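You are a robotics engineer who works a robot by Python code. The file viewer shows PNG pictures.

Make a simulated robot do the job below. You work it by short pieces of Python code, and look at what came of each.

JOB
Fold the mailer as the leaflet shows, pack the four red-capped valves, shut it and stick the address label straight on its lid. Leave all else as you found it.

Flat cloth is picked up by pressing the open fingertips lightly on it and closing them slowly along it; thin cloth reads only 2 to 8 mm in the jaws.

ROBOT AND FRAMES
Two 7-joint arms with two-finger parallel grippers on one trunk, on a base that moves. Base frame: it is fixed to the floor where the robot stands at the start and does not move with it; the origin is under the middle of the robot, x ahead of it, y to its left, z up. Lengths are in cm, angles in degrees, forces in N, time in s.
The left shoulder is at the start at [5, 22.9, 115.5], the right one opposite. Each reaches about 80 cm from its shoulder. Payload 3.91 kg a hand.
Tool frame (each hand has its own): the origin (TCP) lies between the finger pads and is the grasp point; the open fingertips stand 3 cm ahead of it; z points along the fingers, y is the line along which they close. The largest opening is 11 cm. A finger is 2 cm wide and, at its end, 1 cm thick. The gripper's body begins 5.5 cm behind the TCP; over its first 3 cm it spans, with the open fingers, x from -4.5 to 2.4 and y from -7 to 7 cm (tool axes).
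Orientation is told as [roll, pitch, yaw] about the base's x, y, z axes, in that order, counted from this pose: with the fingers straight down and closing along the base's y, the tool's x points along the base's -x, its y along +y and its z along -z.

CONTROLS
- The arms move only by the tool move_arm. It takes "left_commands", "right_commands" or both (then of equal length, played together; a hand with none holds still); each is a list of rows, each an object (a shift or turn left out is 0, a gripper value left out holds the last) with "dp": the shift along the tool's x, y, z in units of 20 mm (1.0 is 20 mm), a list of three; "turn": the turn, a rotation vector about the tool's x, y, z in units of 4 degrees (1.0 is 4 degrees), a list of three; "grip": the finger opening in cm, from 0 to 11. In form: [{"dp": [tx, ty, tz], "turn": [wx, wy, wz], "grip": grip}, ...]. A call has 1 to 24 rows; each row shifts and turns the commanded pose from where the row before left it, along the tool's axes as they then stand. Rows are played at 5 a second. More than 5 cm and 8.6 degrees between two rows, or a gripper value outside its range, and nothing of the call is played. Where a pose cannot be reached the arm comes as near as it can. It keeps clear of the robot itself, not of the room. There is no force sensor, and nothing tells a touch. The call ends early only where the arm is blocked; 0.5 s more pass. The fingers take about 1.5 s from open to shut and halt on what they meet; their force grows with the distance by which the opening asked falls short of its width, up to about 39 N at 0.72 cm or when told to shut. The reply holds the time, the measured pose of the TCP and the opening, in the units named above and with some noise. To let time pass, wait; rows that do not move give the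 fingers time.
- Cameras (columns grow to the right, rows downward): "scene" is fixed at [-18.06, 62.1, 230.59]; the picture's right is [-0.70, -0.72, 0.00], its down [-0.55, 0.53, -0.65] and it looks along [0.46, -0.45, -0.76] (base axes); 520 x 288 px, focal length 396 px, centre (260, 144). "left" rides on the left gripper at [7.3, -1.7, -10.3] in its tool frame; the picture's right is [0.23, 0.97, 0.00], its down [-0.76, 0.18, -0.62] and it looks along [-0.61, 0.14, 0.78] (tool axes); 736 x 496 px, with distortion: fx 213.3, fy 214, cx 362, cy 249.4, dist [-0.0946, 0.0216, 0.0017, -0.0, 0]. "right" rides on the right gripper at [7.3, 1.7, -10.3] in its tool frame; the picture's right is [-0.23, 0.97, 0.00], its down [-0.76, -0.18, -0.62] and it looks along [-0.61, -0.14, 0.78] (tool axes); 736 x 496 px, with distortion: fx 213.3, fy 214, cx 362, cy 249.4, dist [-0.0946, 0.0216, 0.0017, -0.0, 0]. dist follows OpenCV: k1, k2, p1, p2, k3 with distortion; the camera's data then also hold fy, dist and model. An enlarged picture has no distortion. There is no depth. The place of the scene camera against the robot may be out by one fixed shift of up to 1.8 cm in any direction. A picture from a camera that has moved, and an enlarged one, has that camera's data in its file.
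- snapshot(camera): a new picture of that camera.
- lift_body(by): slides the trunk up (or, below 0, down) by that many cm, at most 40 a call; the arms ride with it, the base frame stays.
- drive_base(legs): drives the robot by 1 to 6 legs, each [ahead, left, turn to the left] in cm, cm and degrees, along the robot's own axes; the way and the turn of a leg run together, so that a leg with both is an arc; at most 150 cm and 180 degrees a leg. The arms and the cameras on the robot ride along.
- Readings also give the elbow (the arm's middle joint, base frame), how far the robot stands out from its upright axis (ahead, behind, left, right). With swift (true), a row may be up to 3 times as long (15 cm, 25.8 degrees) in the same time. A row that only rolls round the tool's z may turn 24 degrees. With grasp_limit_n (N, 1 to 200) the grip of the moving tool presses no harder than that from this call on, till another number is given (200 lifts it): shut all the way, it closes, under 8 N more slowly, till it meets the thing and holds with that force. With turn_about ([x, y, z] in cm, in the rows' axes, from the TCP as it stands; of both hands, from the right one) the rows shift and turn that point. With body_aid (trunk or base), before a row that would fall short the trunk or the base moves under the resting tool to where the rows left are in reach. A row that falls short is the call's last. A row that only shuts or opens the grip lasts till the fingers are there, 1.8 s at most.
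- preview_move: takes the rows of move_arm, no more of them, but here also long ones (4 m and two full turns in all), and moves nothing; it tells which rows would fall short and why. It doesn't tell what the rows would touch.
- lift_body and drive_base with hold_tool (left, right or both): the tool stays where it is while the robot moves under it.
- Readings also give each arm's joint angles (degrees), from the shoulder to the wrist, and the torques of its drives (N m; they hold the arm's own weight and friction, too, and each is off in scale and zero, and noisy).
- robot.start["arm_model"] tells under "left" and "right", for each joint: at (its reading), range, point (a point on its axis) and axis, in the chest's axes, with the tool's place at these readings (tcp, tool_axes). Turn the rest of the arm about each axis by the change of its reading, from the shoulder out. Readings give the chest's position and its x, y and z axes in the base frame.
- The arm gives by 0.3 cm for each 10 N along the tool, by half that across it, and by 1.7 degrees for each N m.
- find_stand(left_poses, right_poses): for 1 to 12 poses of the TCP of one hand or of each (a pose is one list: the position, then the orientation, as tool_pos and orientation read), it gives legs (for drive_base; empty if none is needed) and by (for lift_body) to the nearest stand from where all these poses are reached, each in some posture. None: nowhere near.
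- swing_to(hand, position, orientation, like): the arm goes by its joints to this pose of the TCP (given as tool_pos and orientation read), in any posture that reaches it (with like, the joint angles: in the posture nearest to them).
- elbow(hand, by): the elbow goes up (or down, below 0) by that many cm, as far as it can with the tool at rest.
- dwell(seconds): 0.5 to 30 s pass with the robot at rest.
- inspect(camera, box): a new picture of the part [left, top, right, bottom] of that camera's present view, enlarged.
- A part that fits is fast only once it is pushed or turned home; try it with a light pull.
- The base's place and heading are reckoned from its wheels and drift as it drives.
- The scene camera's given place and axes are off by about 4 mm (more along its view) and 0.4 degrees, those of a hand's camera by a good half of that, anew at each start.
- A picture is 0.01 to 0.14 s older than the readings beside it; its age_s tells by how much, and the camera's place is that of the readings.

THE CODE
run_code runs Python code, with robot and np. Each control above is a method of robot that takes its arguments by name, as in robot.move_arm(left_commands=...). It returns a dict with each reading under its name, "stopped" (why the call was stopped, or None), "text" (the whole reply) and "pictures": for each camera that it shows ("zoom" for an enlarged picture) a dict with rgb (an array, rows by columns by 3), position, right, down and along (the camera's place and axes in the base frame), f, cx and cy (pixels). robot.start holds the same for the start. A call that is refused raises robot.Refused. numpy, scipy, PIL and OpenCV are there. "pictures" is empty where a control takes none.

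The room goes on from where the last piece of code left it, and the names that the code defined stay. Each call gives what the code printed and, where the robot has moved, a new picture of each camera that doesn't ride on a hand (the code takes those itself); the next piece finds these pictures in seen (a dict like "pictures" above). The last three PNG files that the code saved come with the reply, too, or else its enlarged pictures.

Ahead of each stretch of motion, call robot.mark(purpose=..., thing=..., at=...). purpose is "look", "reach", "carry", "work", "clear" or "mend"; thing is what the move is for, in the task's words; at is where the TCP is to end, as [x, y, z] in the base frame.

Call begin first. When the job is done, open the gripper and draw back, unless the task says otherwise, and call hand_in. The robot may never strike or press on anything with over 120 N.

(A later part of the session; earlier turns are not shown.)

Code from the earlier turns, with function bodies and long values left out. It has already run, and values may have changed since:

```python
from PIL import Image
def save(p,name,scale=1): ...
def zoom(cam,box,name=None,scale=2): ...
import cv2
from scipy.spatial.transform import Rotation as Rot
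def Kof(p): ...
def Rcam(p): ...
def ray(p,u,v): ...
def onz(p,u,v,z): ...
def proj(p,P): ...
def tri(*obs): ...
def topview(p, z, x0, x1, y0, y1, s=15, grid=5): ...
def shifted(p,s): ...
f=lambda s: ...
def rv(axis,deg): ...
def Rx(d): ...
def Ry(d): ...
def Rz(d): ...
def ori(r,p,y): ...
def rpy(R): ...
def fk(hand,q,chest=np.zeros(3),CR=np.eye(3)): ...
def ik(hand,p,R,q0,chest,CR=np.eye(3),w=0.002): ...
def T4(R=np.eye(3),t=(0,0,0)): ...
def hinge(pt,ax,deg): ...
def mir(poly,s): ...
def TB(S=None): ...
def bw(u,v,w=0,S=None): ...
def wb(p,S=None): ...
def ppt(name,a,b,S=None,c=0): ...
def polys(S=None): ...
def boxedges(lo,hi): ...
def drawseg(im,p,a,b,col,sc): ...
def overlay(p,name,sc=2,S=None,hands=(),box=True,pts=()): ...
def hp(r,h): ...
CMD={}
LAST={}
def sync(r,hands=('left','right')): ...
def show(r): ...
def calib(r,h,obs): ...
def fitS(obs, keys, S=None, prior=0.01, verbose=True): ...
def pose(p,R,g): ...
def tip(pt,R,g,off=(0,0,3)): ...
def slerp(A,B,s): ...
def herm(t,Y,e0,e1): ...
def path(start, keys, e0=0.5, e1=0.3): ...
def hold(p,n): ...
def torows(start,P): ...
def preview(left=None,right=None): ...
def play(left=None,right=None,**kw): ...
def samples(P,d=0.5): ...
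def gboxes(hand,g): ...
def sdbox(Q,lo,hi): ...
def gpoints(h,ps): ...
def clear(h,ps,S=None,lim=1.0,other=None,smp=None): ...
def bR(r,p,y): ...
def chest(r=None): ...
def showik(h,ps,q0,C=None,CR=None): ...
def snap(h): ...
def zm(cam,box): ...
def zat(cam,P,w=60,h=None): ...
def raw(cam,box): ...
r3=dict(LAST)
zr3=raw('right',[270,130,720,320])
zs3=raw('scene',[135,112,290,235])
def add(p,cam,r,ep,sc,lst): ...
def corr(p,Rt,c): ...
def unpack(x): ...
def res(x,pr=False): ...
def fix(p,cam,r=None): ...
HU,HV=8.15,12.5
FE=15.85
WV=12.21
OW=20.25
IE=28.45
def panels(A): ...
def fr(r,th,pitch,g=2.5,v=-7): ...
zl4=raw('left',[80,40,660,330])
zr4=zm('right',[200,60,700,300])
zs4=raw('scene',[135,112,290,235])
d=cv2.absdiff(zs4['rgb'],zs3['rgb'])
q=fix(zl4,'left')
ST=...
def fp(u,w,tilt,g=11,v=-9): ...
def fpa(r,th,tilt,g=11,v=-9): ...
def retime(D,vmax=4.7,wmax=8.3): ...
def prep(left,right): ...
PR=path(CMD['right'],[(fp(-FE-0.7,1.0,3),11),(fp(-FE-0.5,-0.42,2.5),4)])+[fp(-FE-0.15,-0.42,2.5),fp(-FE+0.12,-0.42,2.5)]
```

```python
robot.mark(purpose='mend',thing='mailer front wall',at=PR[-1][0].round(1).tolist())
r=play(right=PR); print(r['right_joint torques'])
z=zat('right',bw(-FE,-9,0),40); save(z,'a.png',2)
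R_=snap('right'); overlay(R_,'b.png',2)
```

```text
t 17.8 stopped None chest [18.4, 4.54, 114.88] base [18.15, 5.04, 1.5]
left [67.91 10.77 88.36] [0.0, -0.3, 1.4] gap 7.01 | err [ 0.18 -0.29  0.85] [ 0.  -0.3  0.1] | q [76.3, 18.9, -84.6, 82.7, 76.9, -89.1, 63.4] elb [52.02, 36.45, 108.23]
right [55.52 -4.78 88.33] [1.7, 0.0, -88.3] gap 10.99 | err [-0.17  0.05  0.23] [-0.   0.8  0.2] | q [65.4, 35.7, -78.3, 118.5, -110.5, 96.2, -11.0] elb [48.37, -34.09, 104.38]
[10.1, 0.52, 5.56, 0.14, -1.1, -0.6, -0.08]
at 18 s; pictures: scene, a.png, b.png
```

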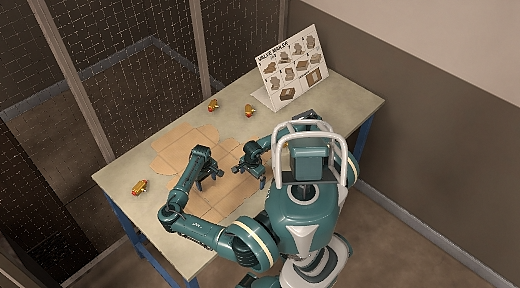

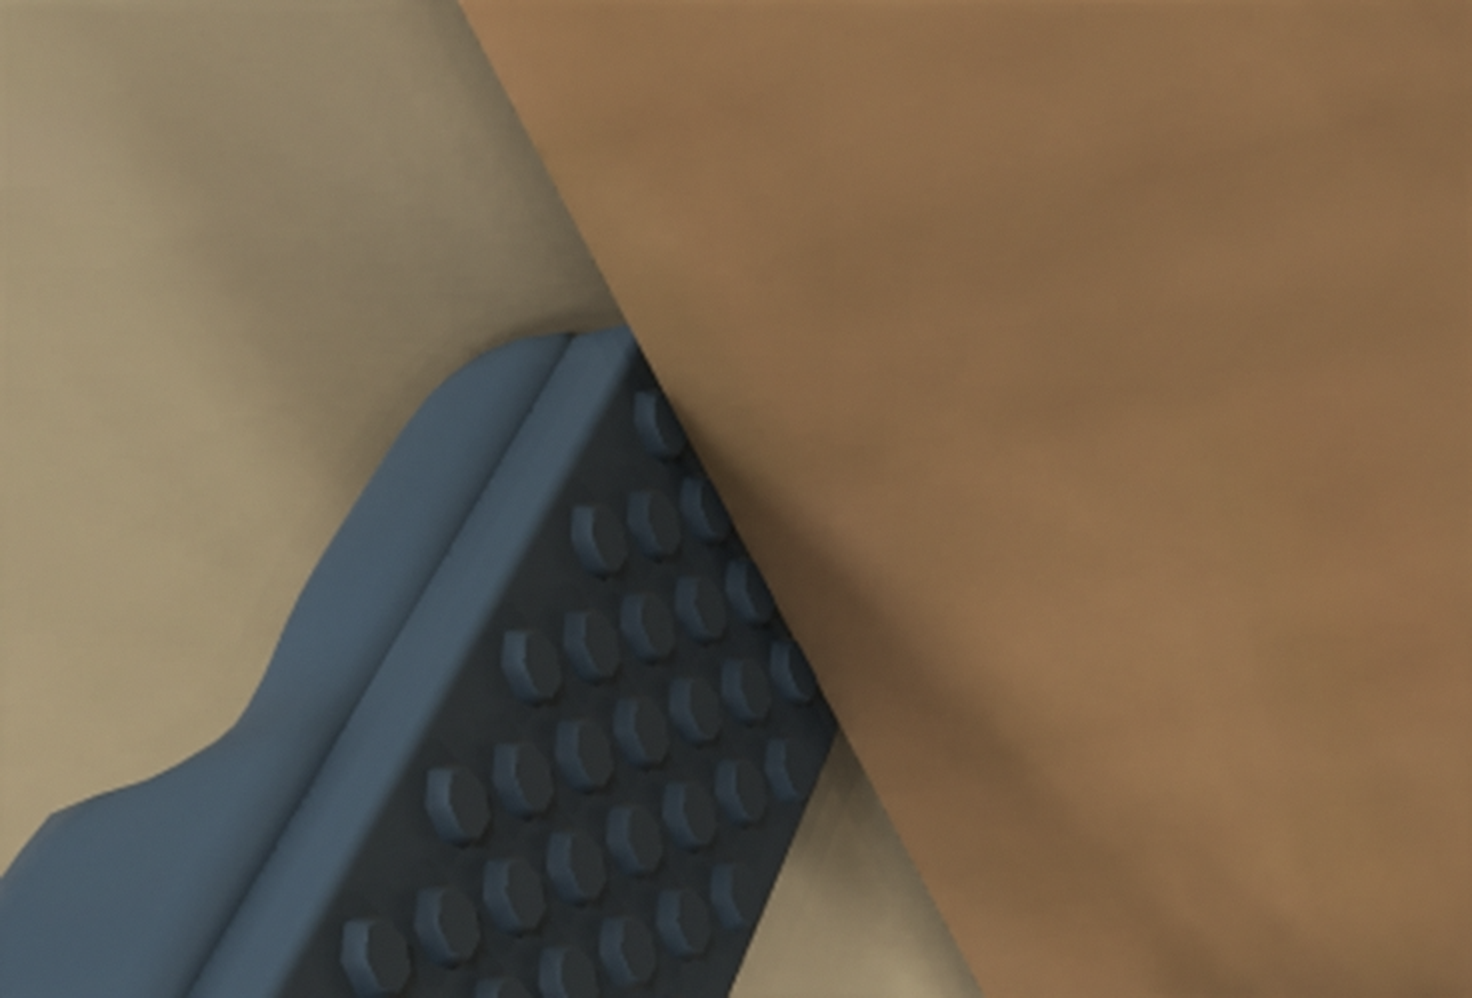

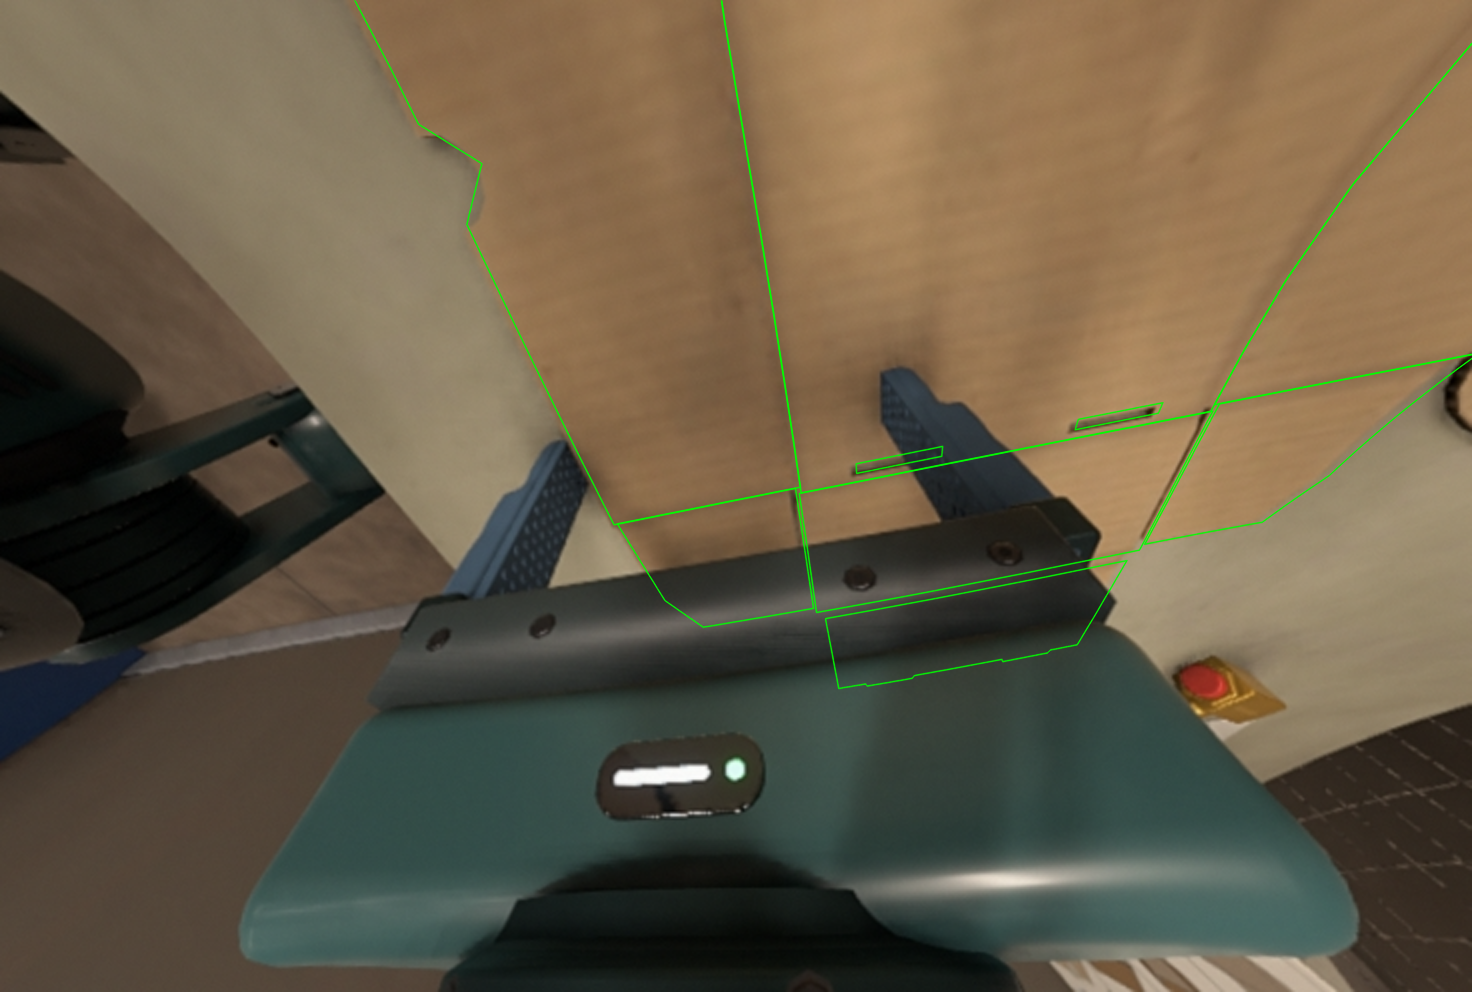

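```python
robot.mark(purpose='work',thing='mailer front wall',at=fpa(7.0,32,6)[0].round(1).tolist())
PR=[fp(-FE+0.42,-0.42,2.5),fp(-FE+0.45,-0.42,2.5),fpa(7.22,4,2.5),fpa(7.17,12,2.5),fpa(7.1,22,3),fpa(7.0,32,6)]
r=play(right=PR); print(r['right_joint torques'])
R_=snap('right'); overlay(R_,'a.png',2,S=dict(ST,front=33))
z=zm('scene',[170,140,280,225]); overlay(z,'b.png',2.5,S=dict(ST,front=33))
```

```text
t 20.0 stopped None chest [18.56, 4.72, 114.93] base [18.15, 5.04, 1.5]
left [67.95 11.03 88.31] [0.0, -0.3, 1.4] gap 7.01 | err [ 0.22 -0.03  0.8 ] [ 0.  -0.3  0.1] | q [76.4, 18.9, -84.5, 82.7, 76.8, -89.1, 63.5] elb [52.02, 36.45, 108.23]
right [57.19 -4.81 92.28] [6.2, 0.1, -88.4] gap 10.99 | err [ 0.06 -0.02 -0.07] [ 0.1 -0.2  0.1] | q [69.9, 35.4, -75.5, 119.8, -109.1, 99.1, -10.2] elb [49.06, -33.78, 106.24]
[9.15, 1.22, 5.4, 1.85, -0.17, -0.11, -0.03]
at 20 s; pictures: scene, a.png, b.png
```

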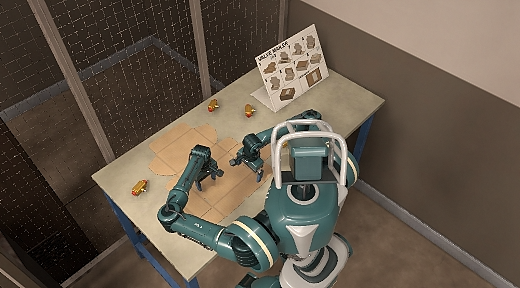

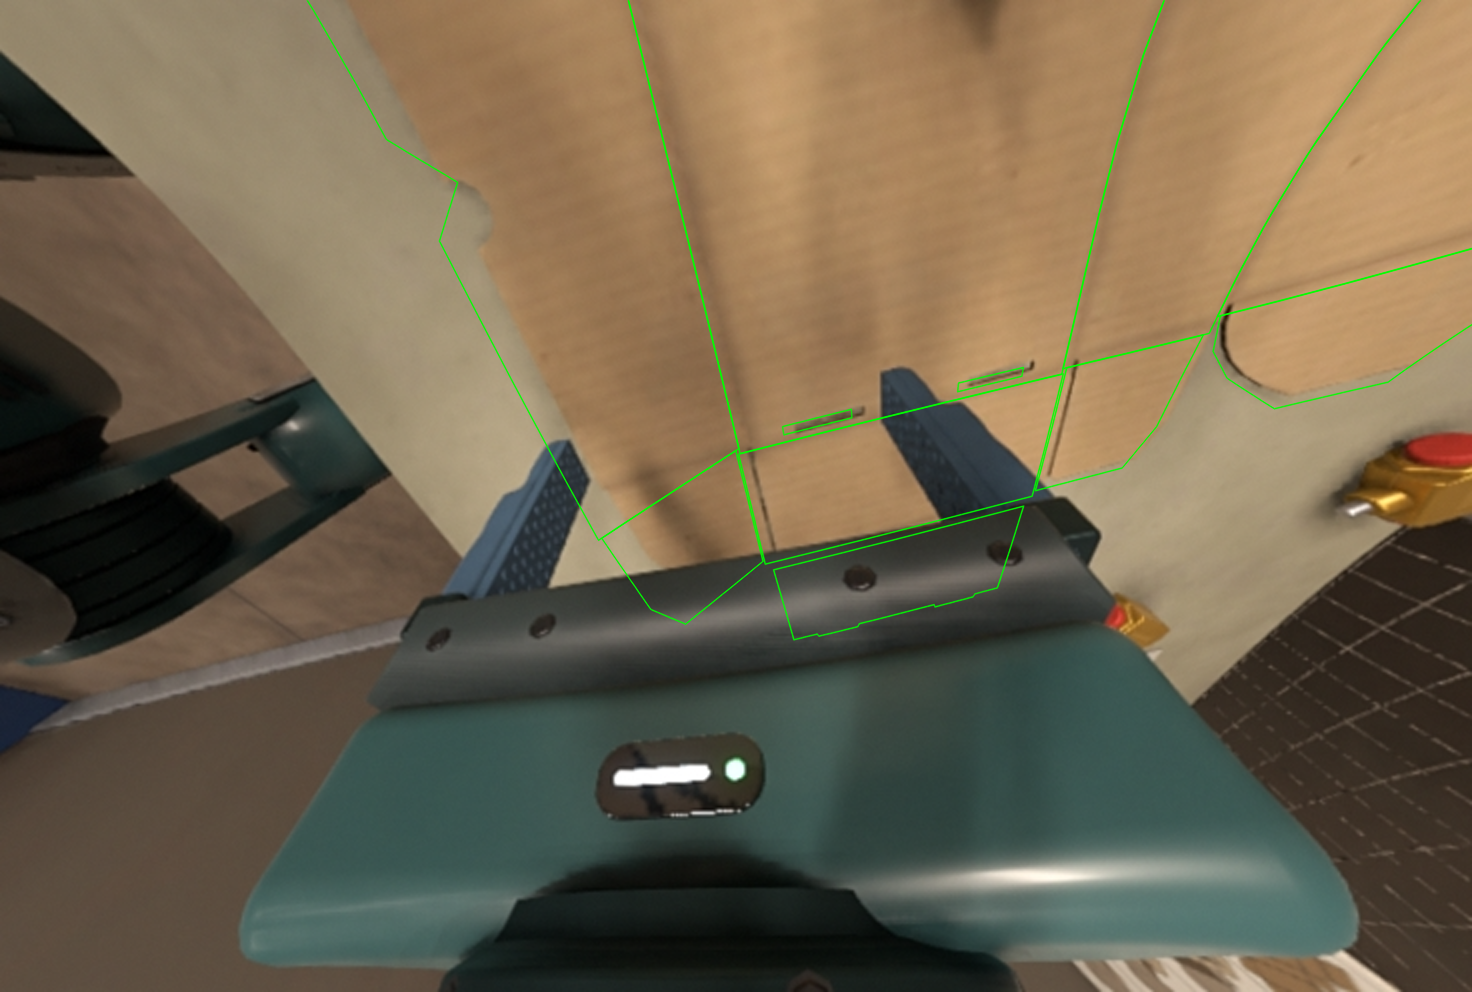

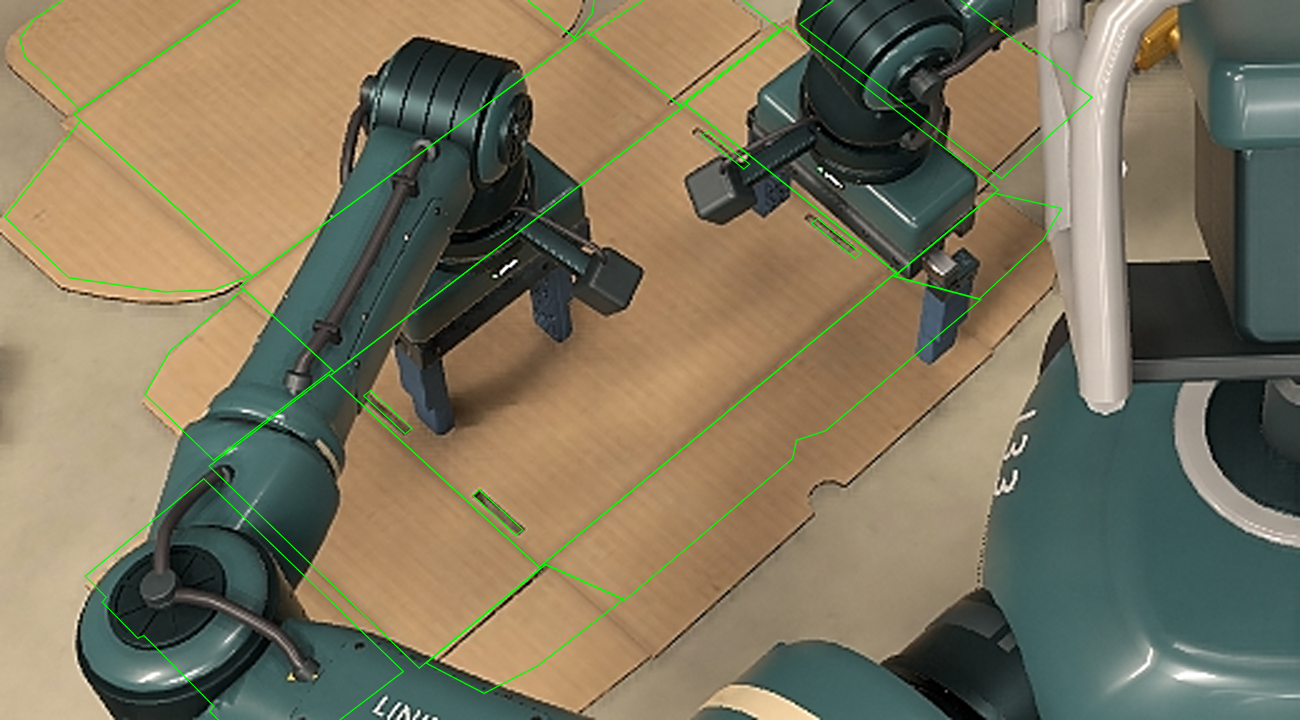

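```python
zl5=zm('left',[80,40,660,330]); overlay(zl5,'a.png',2)
zl6=zm('left',[440,0,680,160]); save(zl6,'b.png',2)
zr5=zm('right',[180,20,560,300]); save(zr5,'c.png',2)
```

```text
at 20 s; pictures: a.png, b.png, c.png
```

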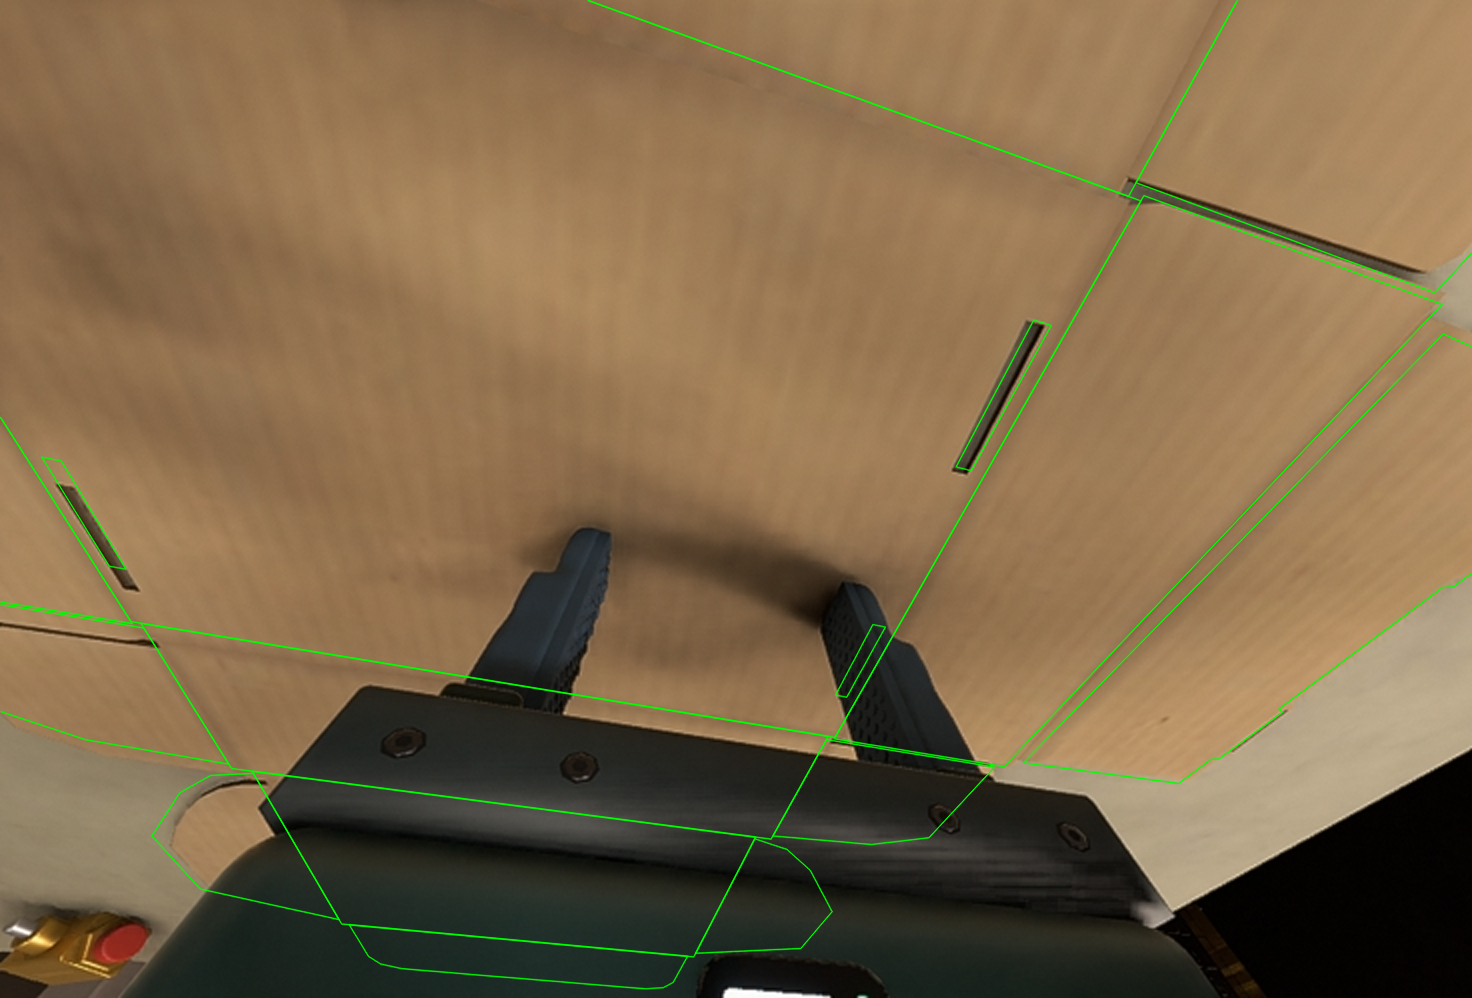

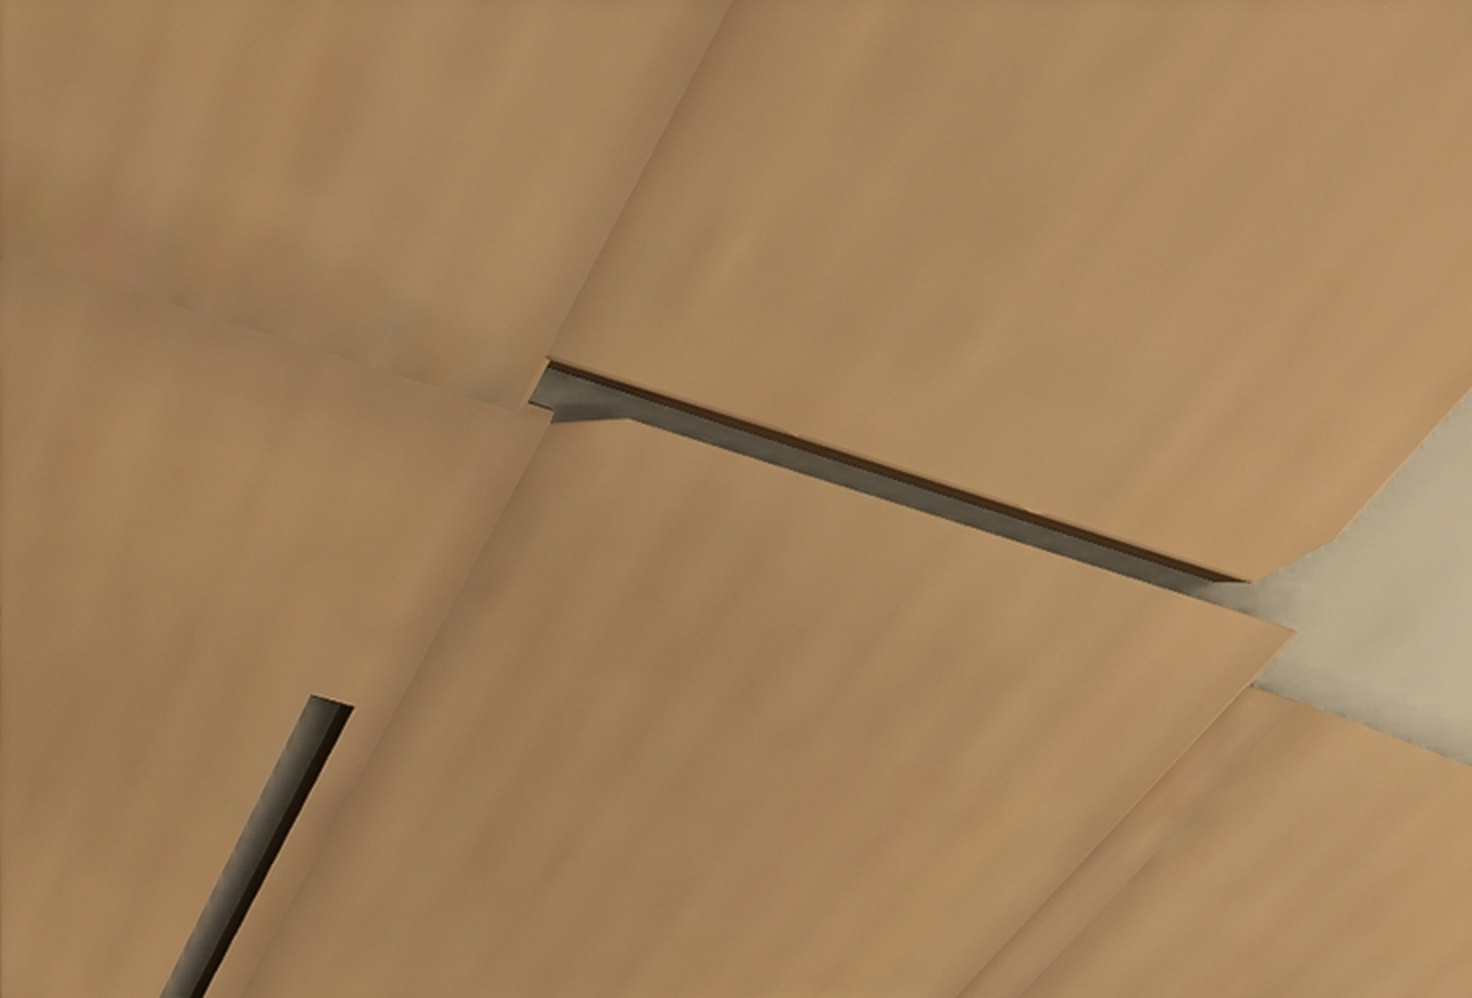

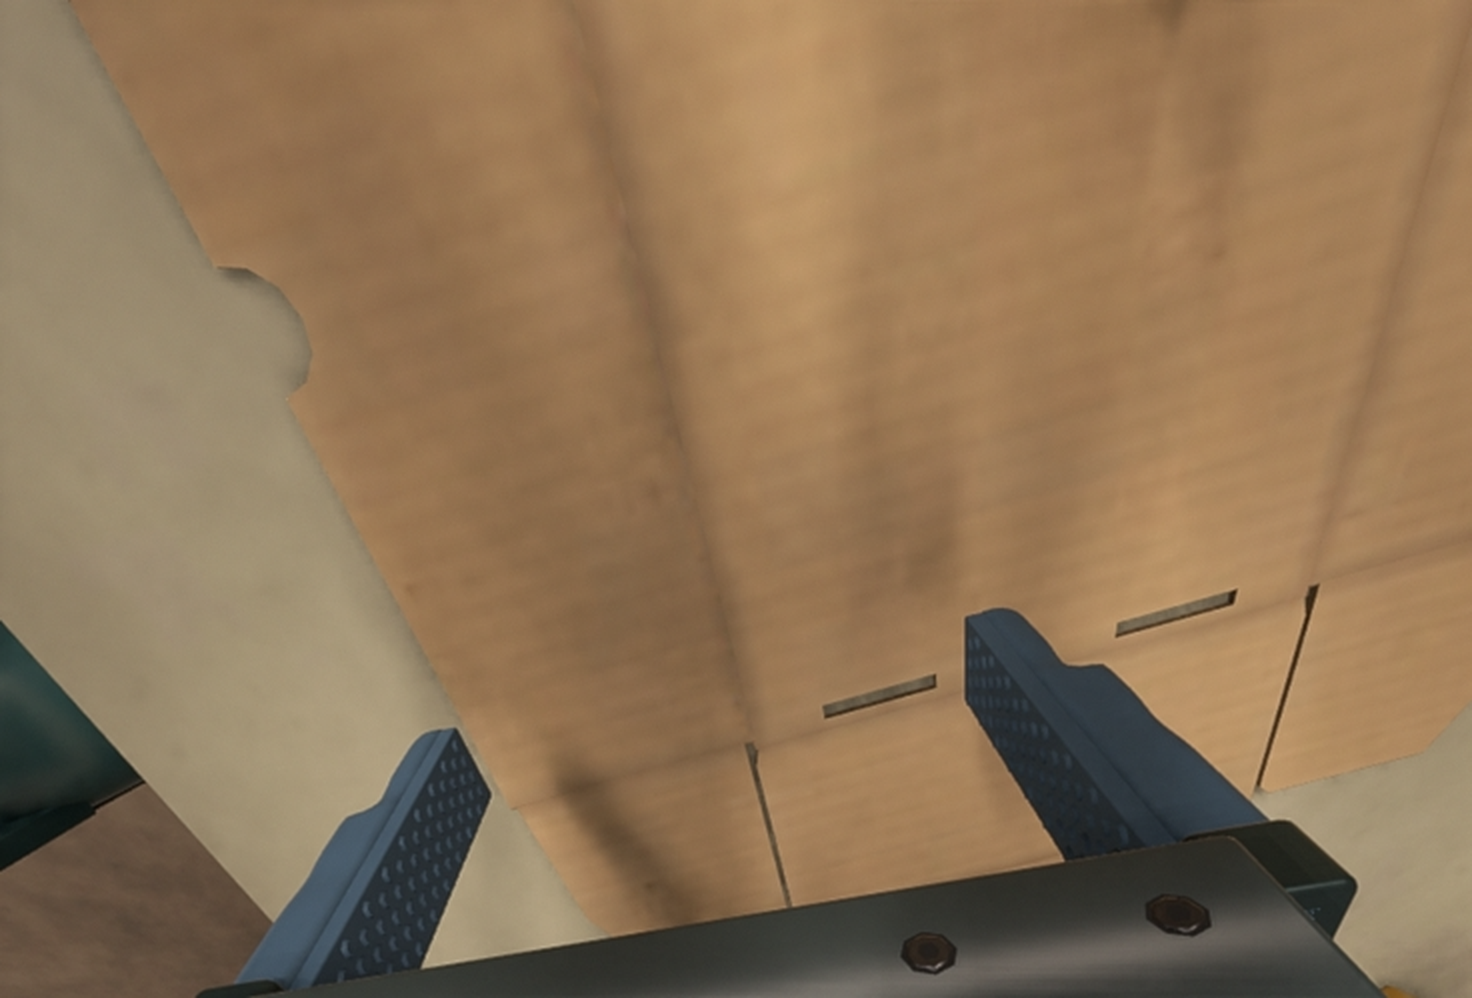

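```python
old=ppt('base',-FE,-9)
S=fitS([(zl5,2,'base',-5.94,11.86,1036,322),(zl5,2,'base',-2.63,11.86,960,472),(zl5,2,'base',2.63,-11.86,66,486),(zl5,2,'base',5.94,-11.86,132,589),
 (zr5,2,'front',-FE,-WV,513,809),(zr5,2,'front',-FE,1.13,217,267),(zr5,2,'front',-FE,-1.13,288,400),(zr5,2,'base',-5.94,-11.86,824,712),(zr5,2,'base',-2.63,-11.86,936,680),(zr5,2,'base',2.63,-11.86,1117,630),(zr5,2,'base',5.94,-11.86,1236,595)],['x','y','yaw','front'])
print(ppt('base',-FE,-9,S)-old)
ST.update(S)
```

```text
{'x': 66.15, 'y': 4.44, 'yaw': 3.01, 'front': -1.92} res [-1. -0.  0. -3.  3. -3.  2. -2. -2. -0. -1. -2.  1. -1.  2.  2.  1.  3.
  3.  1.  2.  3.]
[ 0.58507764 -0.41077478  0.        ]
at 20 s; pictures: none, as the robot has not moved
```

```python
q=fix(zr3,'right',r3)
for uv in [(0,188),(320,97),(650,0)]: print(onz(q,uv[0]/2,uv[1]/2,85.0).round(2))
for uv in [(0,600),(270,915)]: print(onz(zr5,uv[0]/2,uv[1]/2,85.0).round(2))
print(ppt('base',-FE,-9),ppt('base',-FE,12))
C,CR=chest()
Sx=dict(ST); ST['x']-=12.8
for ps in (fp(-FE+1.2,-2.8,25),fpa(5.3,60,25),fpa(5.4,115,10,5)):
    showik('right',ps,LAST['right_joint angles'],C+[-6,0,0],CR)
ST=Sx
```

```text
[ 41.51 -11.97  85.  ]
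[41.28 -2.83 85.  ]
[41.02  5.36 85.  ]
[41.91  0.17 85.  ]
[ 42.05 -10.49  85.  ]
[50.79445914 -5.37987092 85.28      ] [49.6917439  15.59115717 85.28      ]
  q [  58.   37.  -89.  142. -145.  102.    6.] err 0.32 elbow [ 41. -35. 101.]
  q [  70.   37.  -79.  140. -127.  104.    3.] err 0.00 elbow [ 43. -35. 106.]
  q [  71.   36.  -76.  125. -111.  100.   -8.] err 0.00 elbow [ 43. -34. 107.]
at 20 s; pictures: none, as the robot has not moved
```

```python
def rebase(r0,r1):
    # carry the commanded poses along with the chest
    C0,A0=chest(r0);C1,A1=chest(r1)
    dy=np.degrees(np.arctan2(A1[1,0],A1[0,0])-np.arctan2(A0[1,0],A0[0,0])); Q=Rz(dy)
    for h in CMD:
        d=CMD[h][0]-np.array(r0[h+'_tool_pos'])
        CMD[h]=pose(np.array(r1[h+'_tool_pos'])+Q@d,Q@CMD[h][1],CMD[h][2])
r0=dict(LAST)
robot.mark(purpose='carry',thing='mailer',at=[59,10.8,88.3])
r=robot.drive_base(legs=[[-9,0,0]]); rebase(r0,r); show(r); print(r['left_joint torques'],r['right_joint torques'])
d=np.array(r['left_tool_pos'])-np.array(r0['left_tool_pos']); ST['x']+=d[0]; ST['y']+=d[1]; ST['front']=0
zl5=zm('left',[80,40,660,330]); overlay(zl5,'a.png',2)
zr5=zm('right',[180,20,560,300]); overlay(zr5,'b.png',2)
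```

```text
t 21.3 stopped None chest [9.57, 4.45, 114.88] base [9.72, 4.48, 1.5]
left [58.77 10.79 88.28] [0.0, 0.0, 1.3] gap 7.02 | err [ 0.22 -0.03  0.8 ] [ 0.   0.  -0.1] | q [76.3, 19.1, -84.6, 83.0, 77.1, -89.3, 63.4] elb [43.23, 36.36, 107.93]
right [48.32 -4.87 92.33] [6.2, 0.1, -88.4] gap 10.99 | err [ 0.06 -0.02 -0.07] [ 0.1 -0.2  0. ] | q [69.9, 35.4, -75.5, 119.8, -109.1, 99.0, -10.2] elb [40.64, -34.02, 106.23]
[8.83, -0.3, 2.66, -1.5, -0.77, 0.99, -0.09] [9.64, 0.67, 5.63, 1.13, -0.02, -0.03, -0.07]
at 21 s; pictures: scene, a.png, b.png
```

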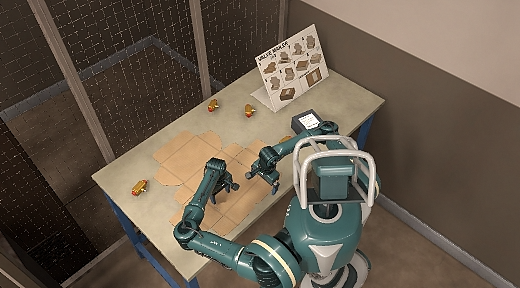

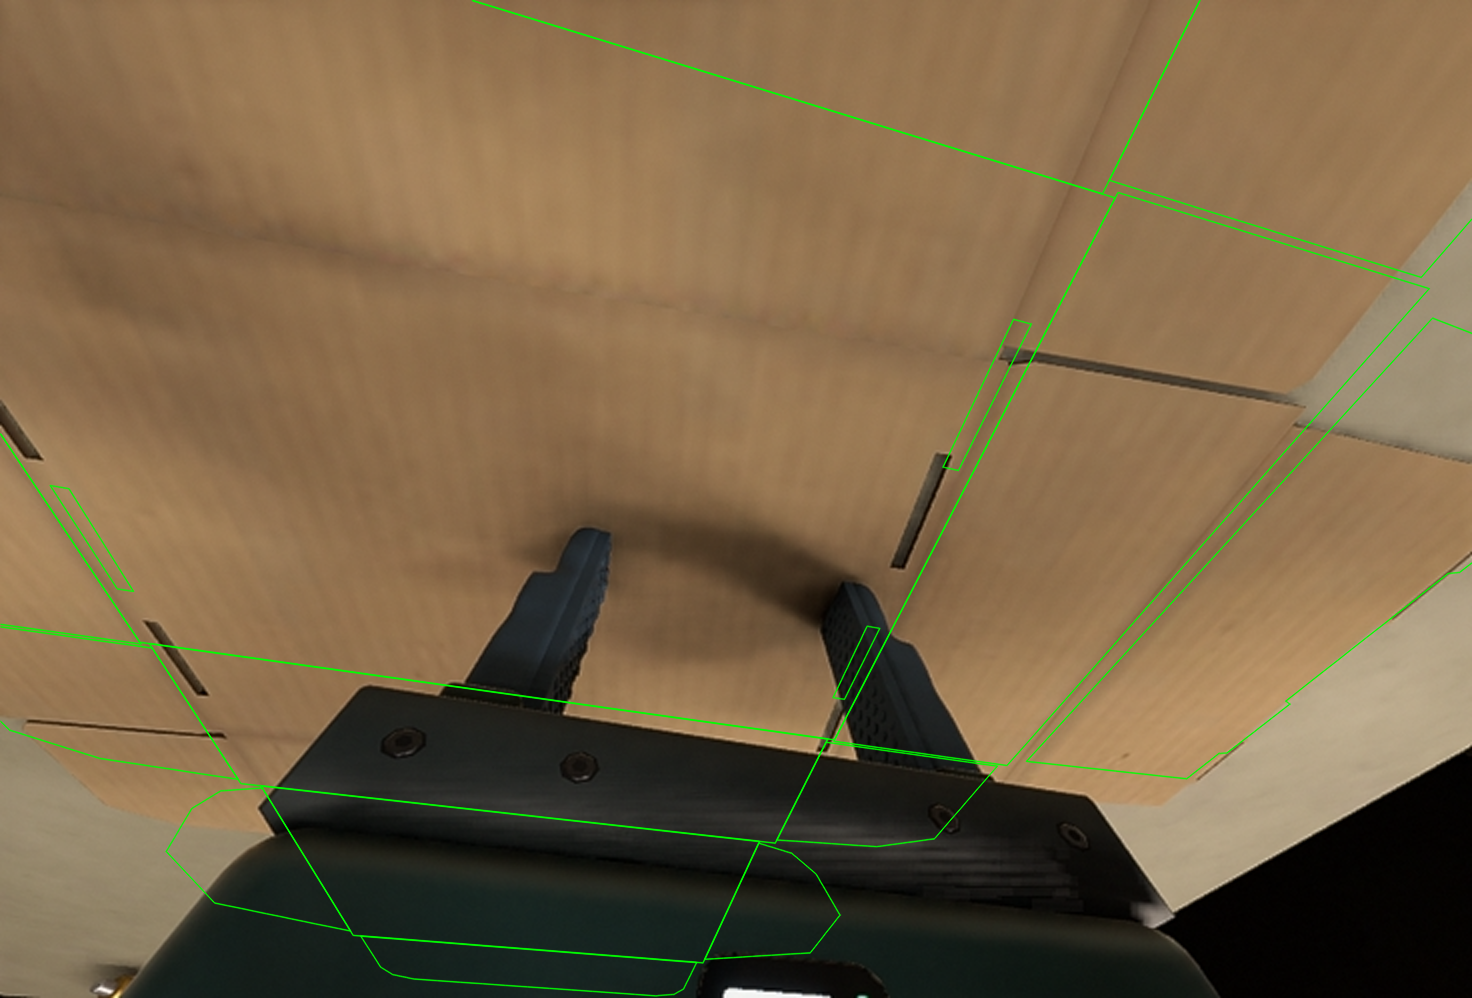

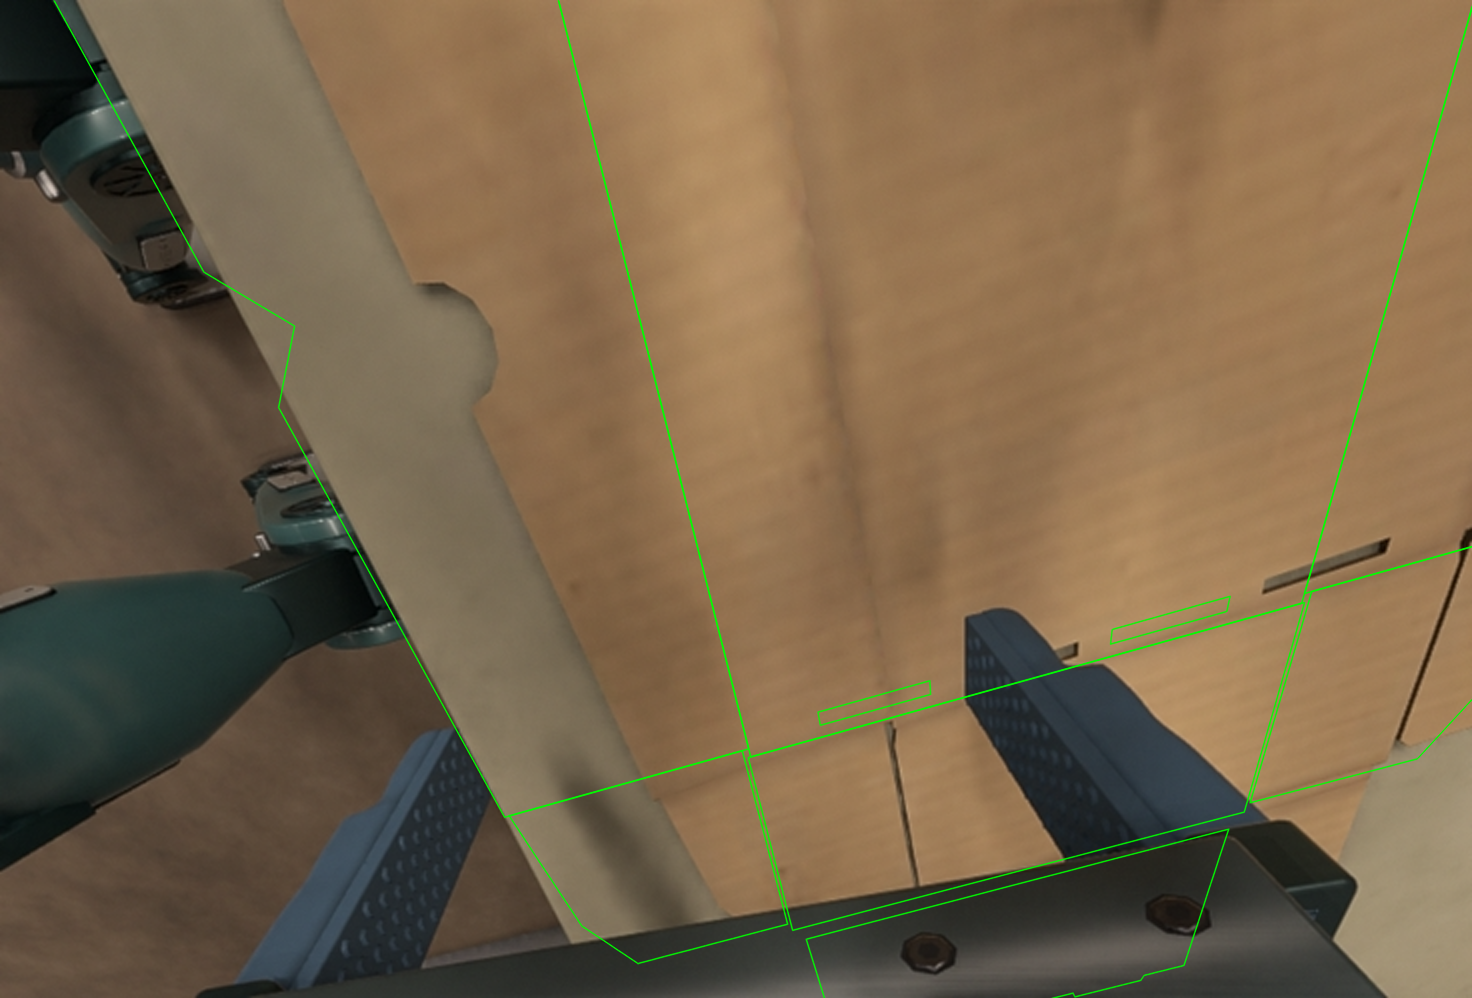

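```python
ST=fitS([(zl5,2,'base',-5.94,11.86,943,454),(zl5,2,'base',-2.63,11.86,898,568),(zl5,2,'base',2.63,-11.86,151,621),(zl5,2,'base',5.94,-11.86,203,694),(zl5,2,'base',-2.63,-11.86,34,459),(zl5,2,'base',-8.23,OW,1305,407),
 (zr5,2,'front',-FE,-WV,655,800),(zr5,2,'front',-FE,1.13,415,283),(zr5,2,'front',-FE,-1.13,473,408),(zr5,2,'base',2.63,-11.86,1264,587),(zr5,2,'base',5.94,-11.86,1389,545)],['x','y','yaw'])
for uv in [(77,0),(330,497),(572,942)]: print(onz(zr5,uv[0]/2,uv[1]/2,85.0).round(2))
print(ppt('base',-FE,-9),ppt('base',-FE,12),wb(LAST['left_tool_pos']))
def jac(h,r):
    C,CR=chest(r); a,T,P,A=fk(h,r[h+'_joint angles'],C,CR); tp=a+T[:,2]*3
    return np.c_[np.cross(A,(tp-P)/100),A]
print(jac('left',LAST).round(2))
```

```text
{'x': 60.66, 'y': 4.37, 'yaw': 6.58} res [-1. -1. -2. -3. -1. -1. -1. -1. -1. -4. -2. -2.  0.  4. -2. -4. -0. -0.
  6.  0.  5.  1.]
[41.13  7.97 85.  ]
[41.23  0.43 85.  ]
[ 41.94 -14.83  85.  ]
[45.94572023 -6.38697313 85.28      ] [43.53932202 14.47469621 85.28      ] [-1.14187993  6.59428618  3.        ]
[[ 0.3   0.01  0.44  0.02 -1.    0.  ]
 [ 0.16  0.5  -0.04  0.23  0.01  0.97]
 [ 0.14 -0.17  0.31 -0.91 -0.35  0.22]
 [-0.23 -0.2   0.07 -0.2  -0.09 -0.97]
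 [-0.19 -0.1  -0.   -0.47  0.88  0.01]
 [ 0.1  -0.19 -0.   -0.88 -0.47 -0.  ]
 [-0.   -0.   -0.   -0.   -0.    1.  ]]
at 21 s; pictures: none, as the robot has not moved
```

```python
p0=np.array(LAST['left_tool_pos']); Rl=ori(*LAST['left_orientation'])
a=pose([p0[0]-0.1,p0[1],87.95],Rl,7); b=pose([p0[0]-4.5,p0[1],87.95],Rz(-2.5)@Rl,7)
robot.mark(purpose='carry',thing='mailer',at=b[0].round(1).tolist())
r=play(left=path(CMD['left'],[(a,2),(b,8)])); print(r['left_joint torques'])
zl6=zm('left',[80,40,660,330]); save(zl6,'a.png',2)
```

```text
t 23.6 stopped None chest [9.7, 4.57, 114.95] base [9.69, 4.48, 1.5]
left [54.52 10.79 88.64] [0.3, 0.1, -1.2] gap 7.02 | err [0.25 0.   0.69] [ 0.3  0.1 -0. ] | q [75.3, 22.4, -84.5, 94.5, 76.5, -91.2, 68.7] elb [42.49, 38.4, 107.71]
right [48.32 -4.9  92.16] [6.1, 0.0, -88.3] gap 10.99 | err [ 0.06 -0.05 -0.24] [ 0.  -0.1  0.1] | q [69.9, 35.4, -75.5, 119.8, -109.1, 99.1, -10.2] elb [40.41, -34.16, 106.52]
[13.28, -0.08, 6.35, 0.83, 0.1, -0.03, 0.0]
at 24 s; pictures: scene, a.png
```

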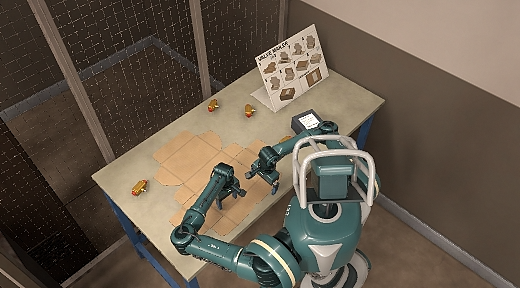

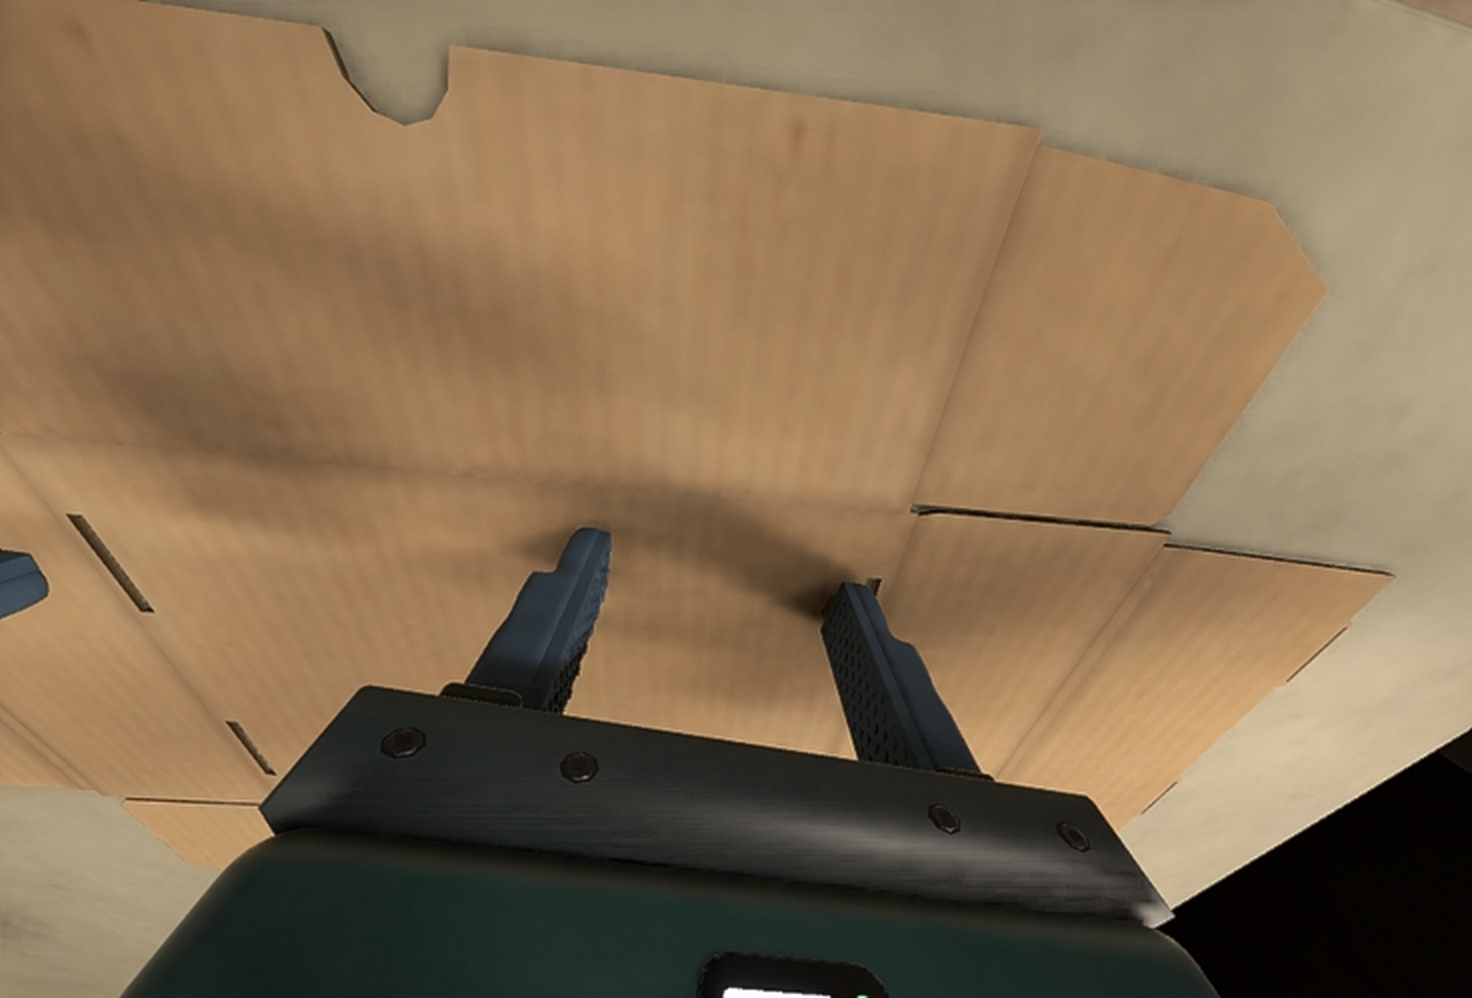

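```python
sync(LAST)
Rl=bR(0,0,0)
a=tip(bw(3,6.5,0.5),Rl,7); b=tip(bw(3.2,6.5,-0.45),Rl,7)
c=pose(b[0]+[-4.0,0,0],Rz(-2.5)@Rl,7)
robot.mark(purpose='mend',thing='mailer',at=c[0].round(1).tolist())
r=play(left=path(CMD['left'],[(a,6),(b,3)])+path(b,[(c,8)])); print(r['left_joint torques'])
zl6=zm('left',[80,40,660,330]); overlay(zl6,'a.png',2)
```

```text
t 27.5 stopped None chest [9.61, 4.44, 115.19] base [9.69, 4.48, 1.5]
left [59.34 11.17 88.3 ] [-0.1, -0.3, 4.0] gap 7.01 | err [ 0.25 -0.02  0.47] [-0.1 -0.3 -0.1] | q [75.2, 19.2, -83.1, 82.3, 75.7, -89.8, 64.8] elb [43.11, 36.73, 107.9]
right [48.3  -4.9  92.16] [6.1, 0.0, -88.3] gap 10.99 | err [-0.02  0.    0.  ] [0. 0. 0.] | q [69.6, 35.4, -75.7, 119.7, -109.5, 98.8, -10.3] elb [40.33, -34.08, 106.36]
[9.56, -0.57, 3.49, 1.01, 0.69, -0.1, 0.1]
at 27 s; pictures: scene, a.png
```

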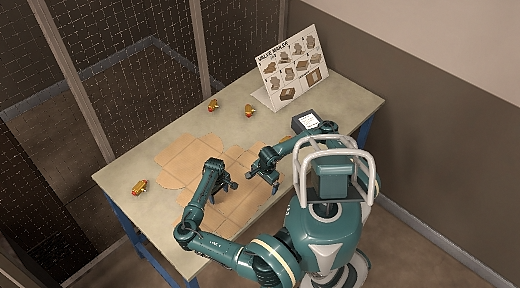

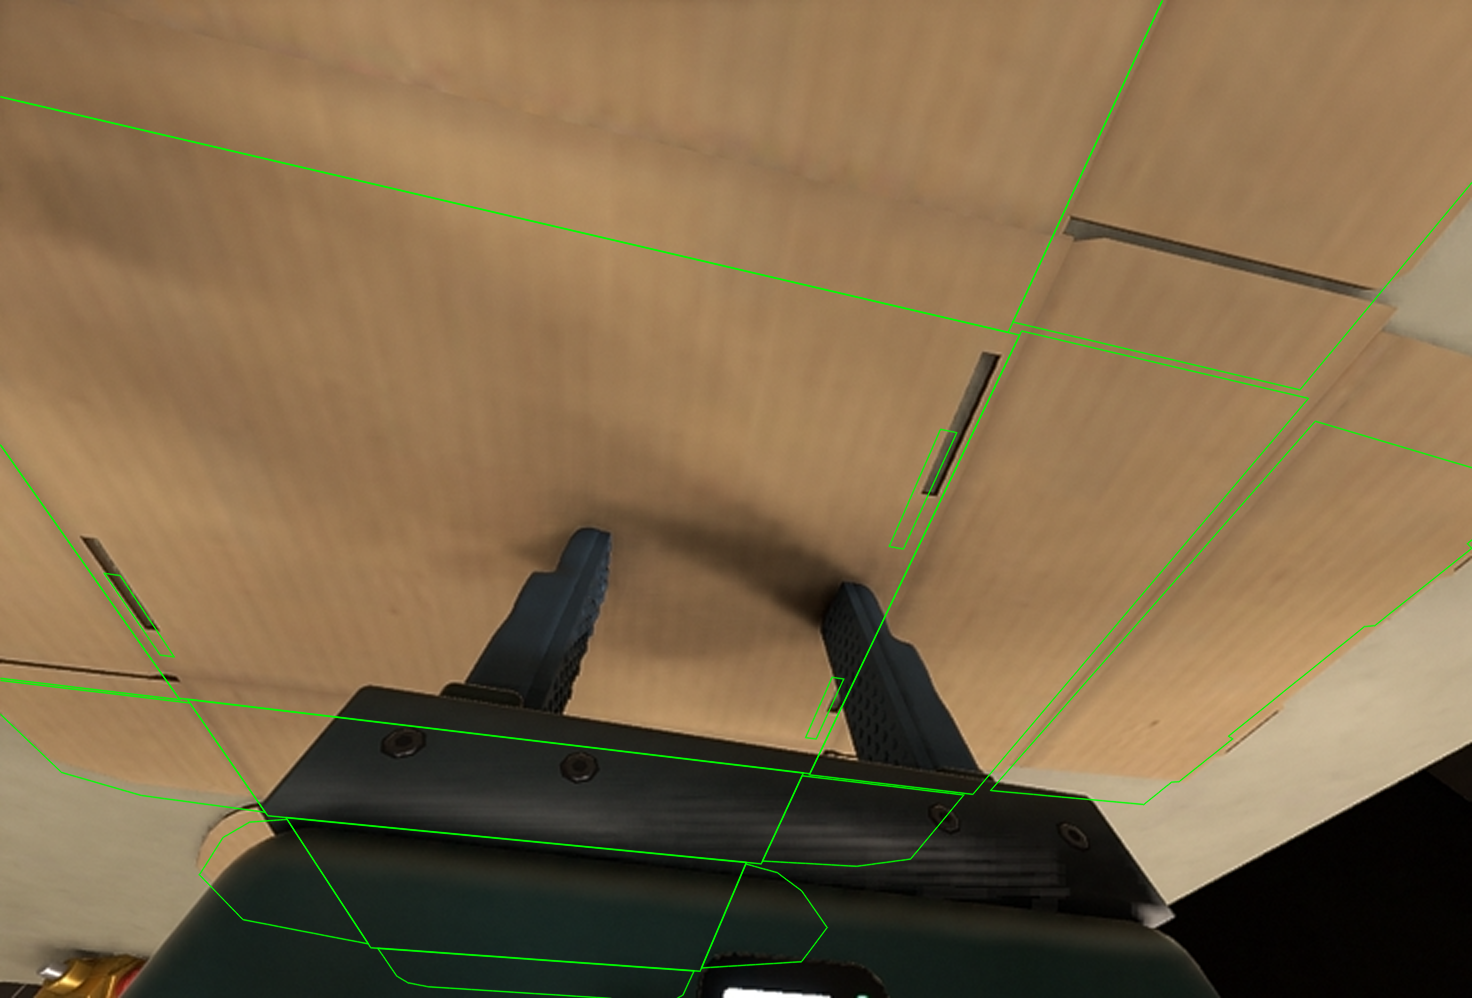

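```python
ST=fitS([(zl6,2,'base',-5.94,11.86,991,353),(zl6,2,'base',-2.63,11.86,930,495),(zl6,2,'base',2.63,-11.86,86,537),(zl6,2,'base',5.94,-11.86,152,629),(zl6,2,'base',-8.23,OW,1396,309),(zl6,2,'base',7.5,IE,1172,780)],['x','y','yaw'])
print(ppt('base',-FE,-10))
a=CMD['left']; c=pose(a[0]+[-8.6,-0.3,0],Rz(-4)@a[1],7)
Sx=dict(ST); ST['x']-=5; ST['yaw']-=1.5
hv=fp(-FE-1.2,0.3,25,v=-10); ST=Sx
PL=path(a,[(c,13)]); PR=path(CMD['right'],[(hv,13)])
preview(PL,PR)
for i in (3,7,12): print(clear('right',PR[i],other=PL[i]))
```

```text
{'x': 59.03, 'y': 4.39, 'yaw': 7.19} res [-2.  1. -2. -3.  6. -6.  1. -6. -7.  1.  9. -0.]
[44.55623626 -7.5151528  85.28      ]
preview(13): every row is in reach
other[cam:2.6]

table:0.16
at 27 s; pictures: scene
```

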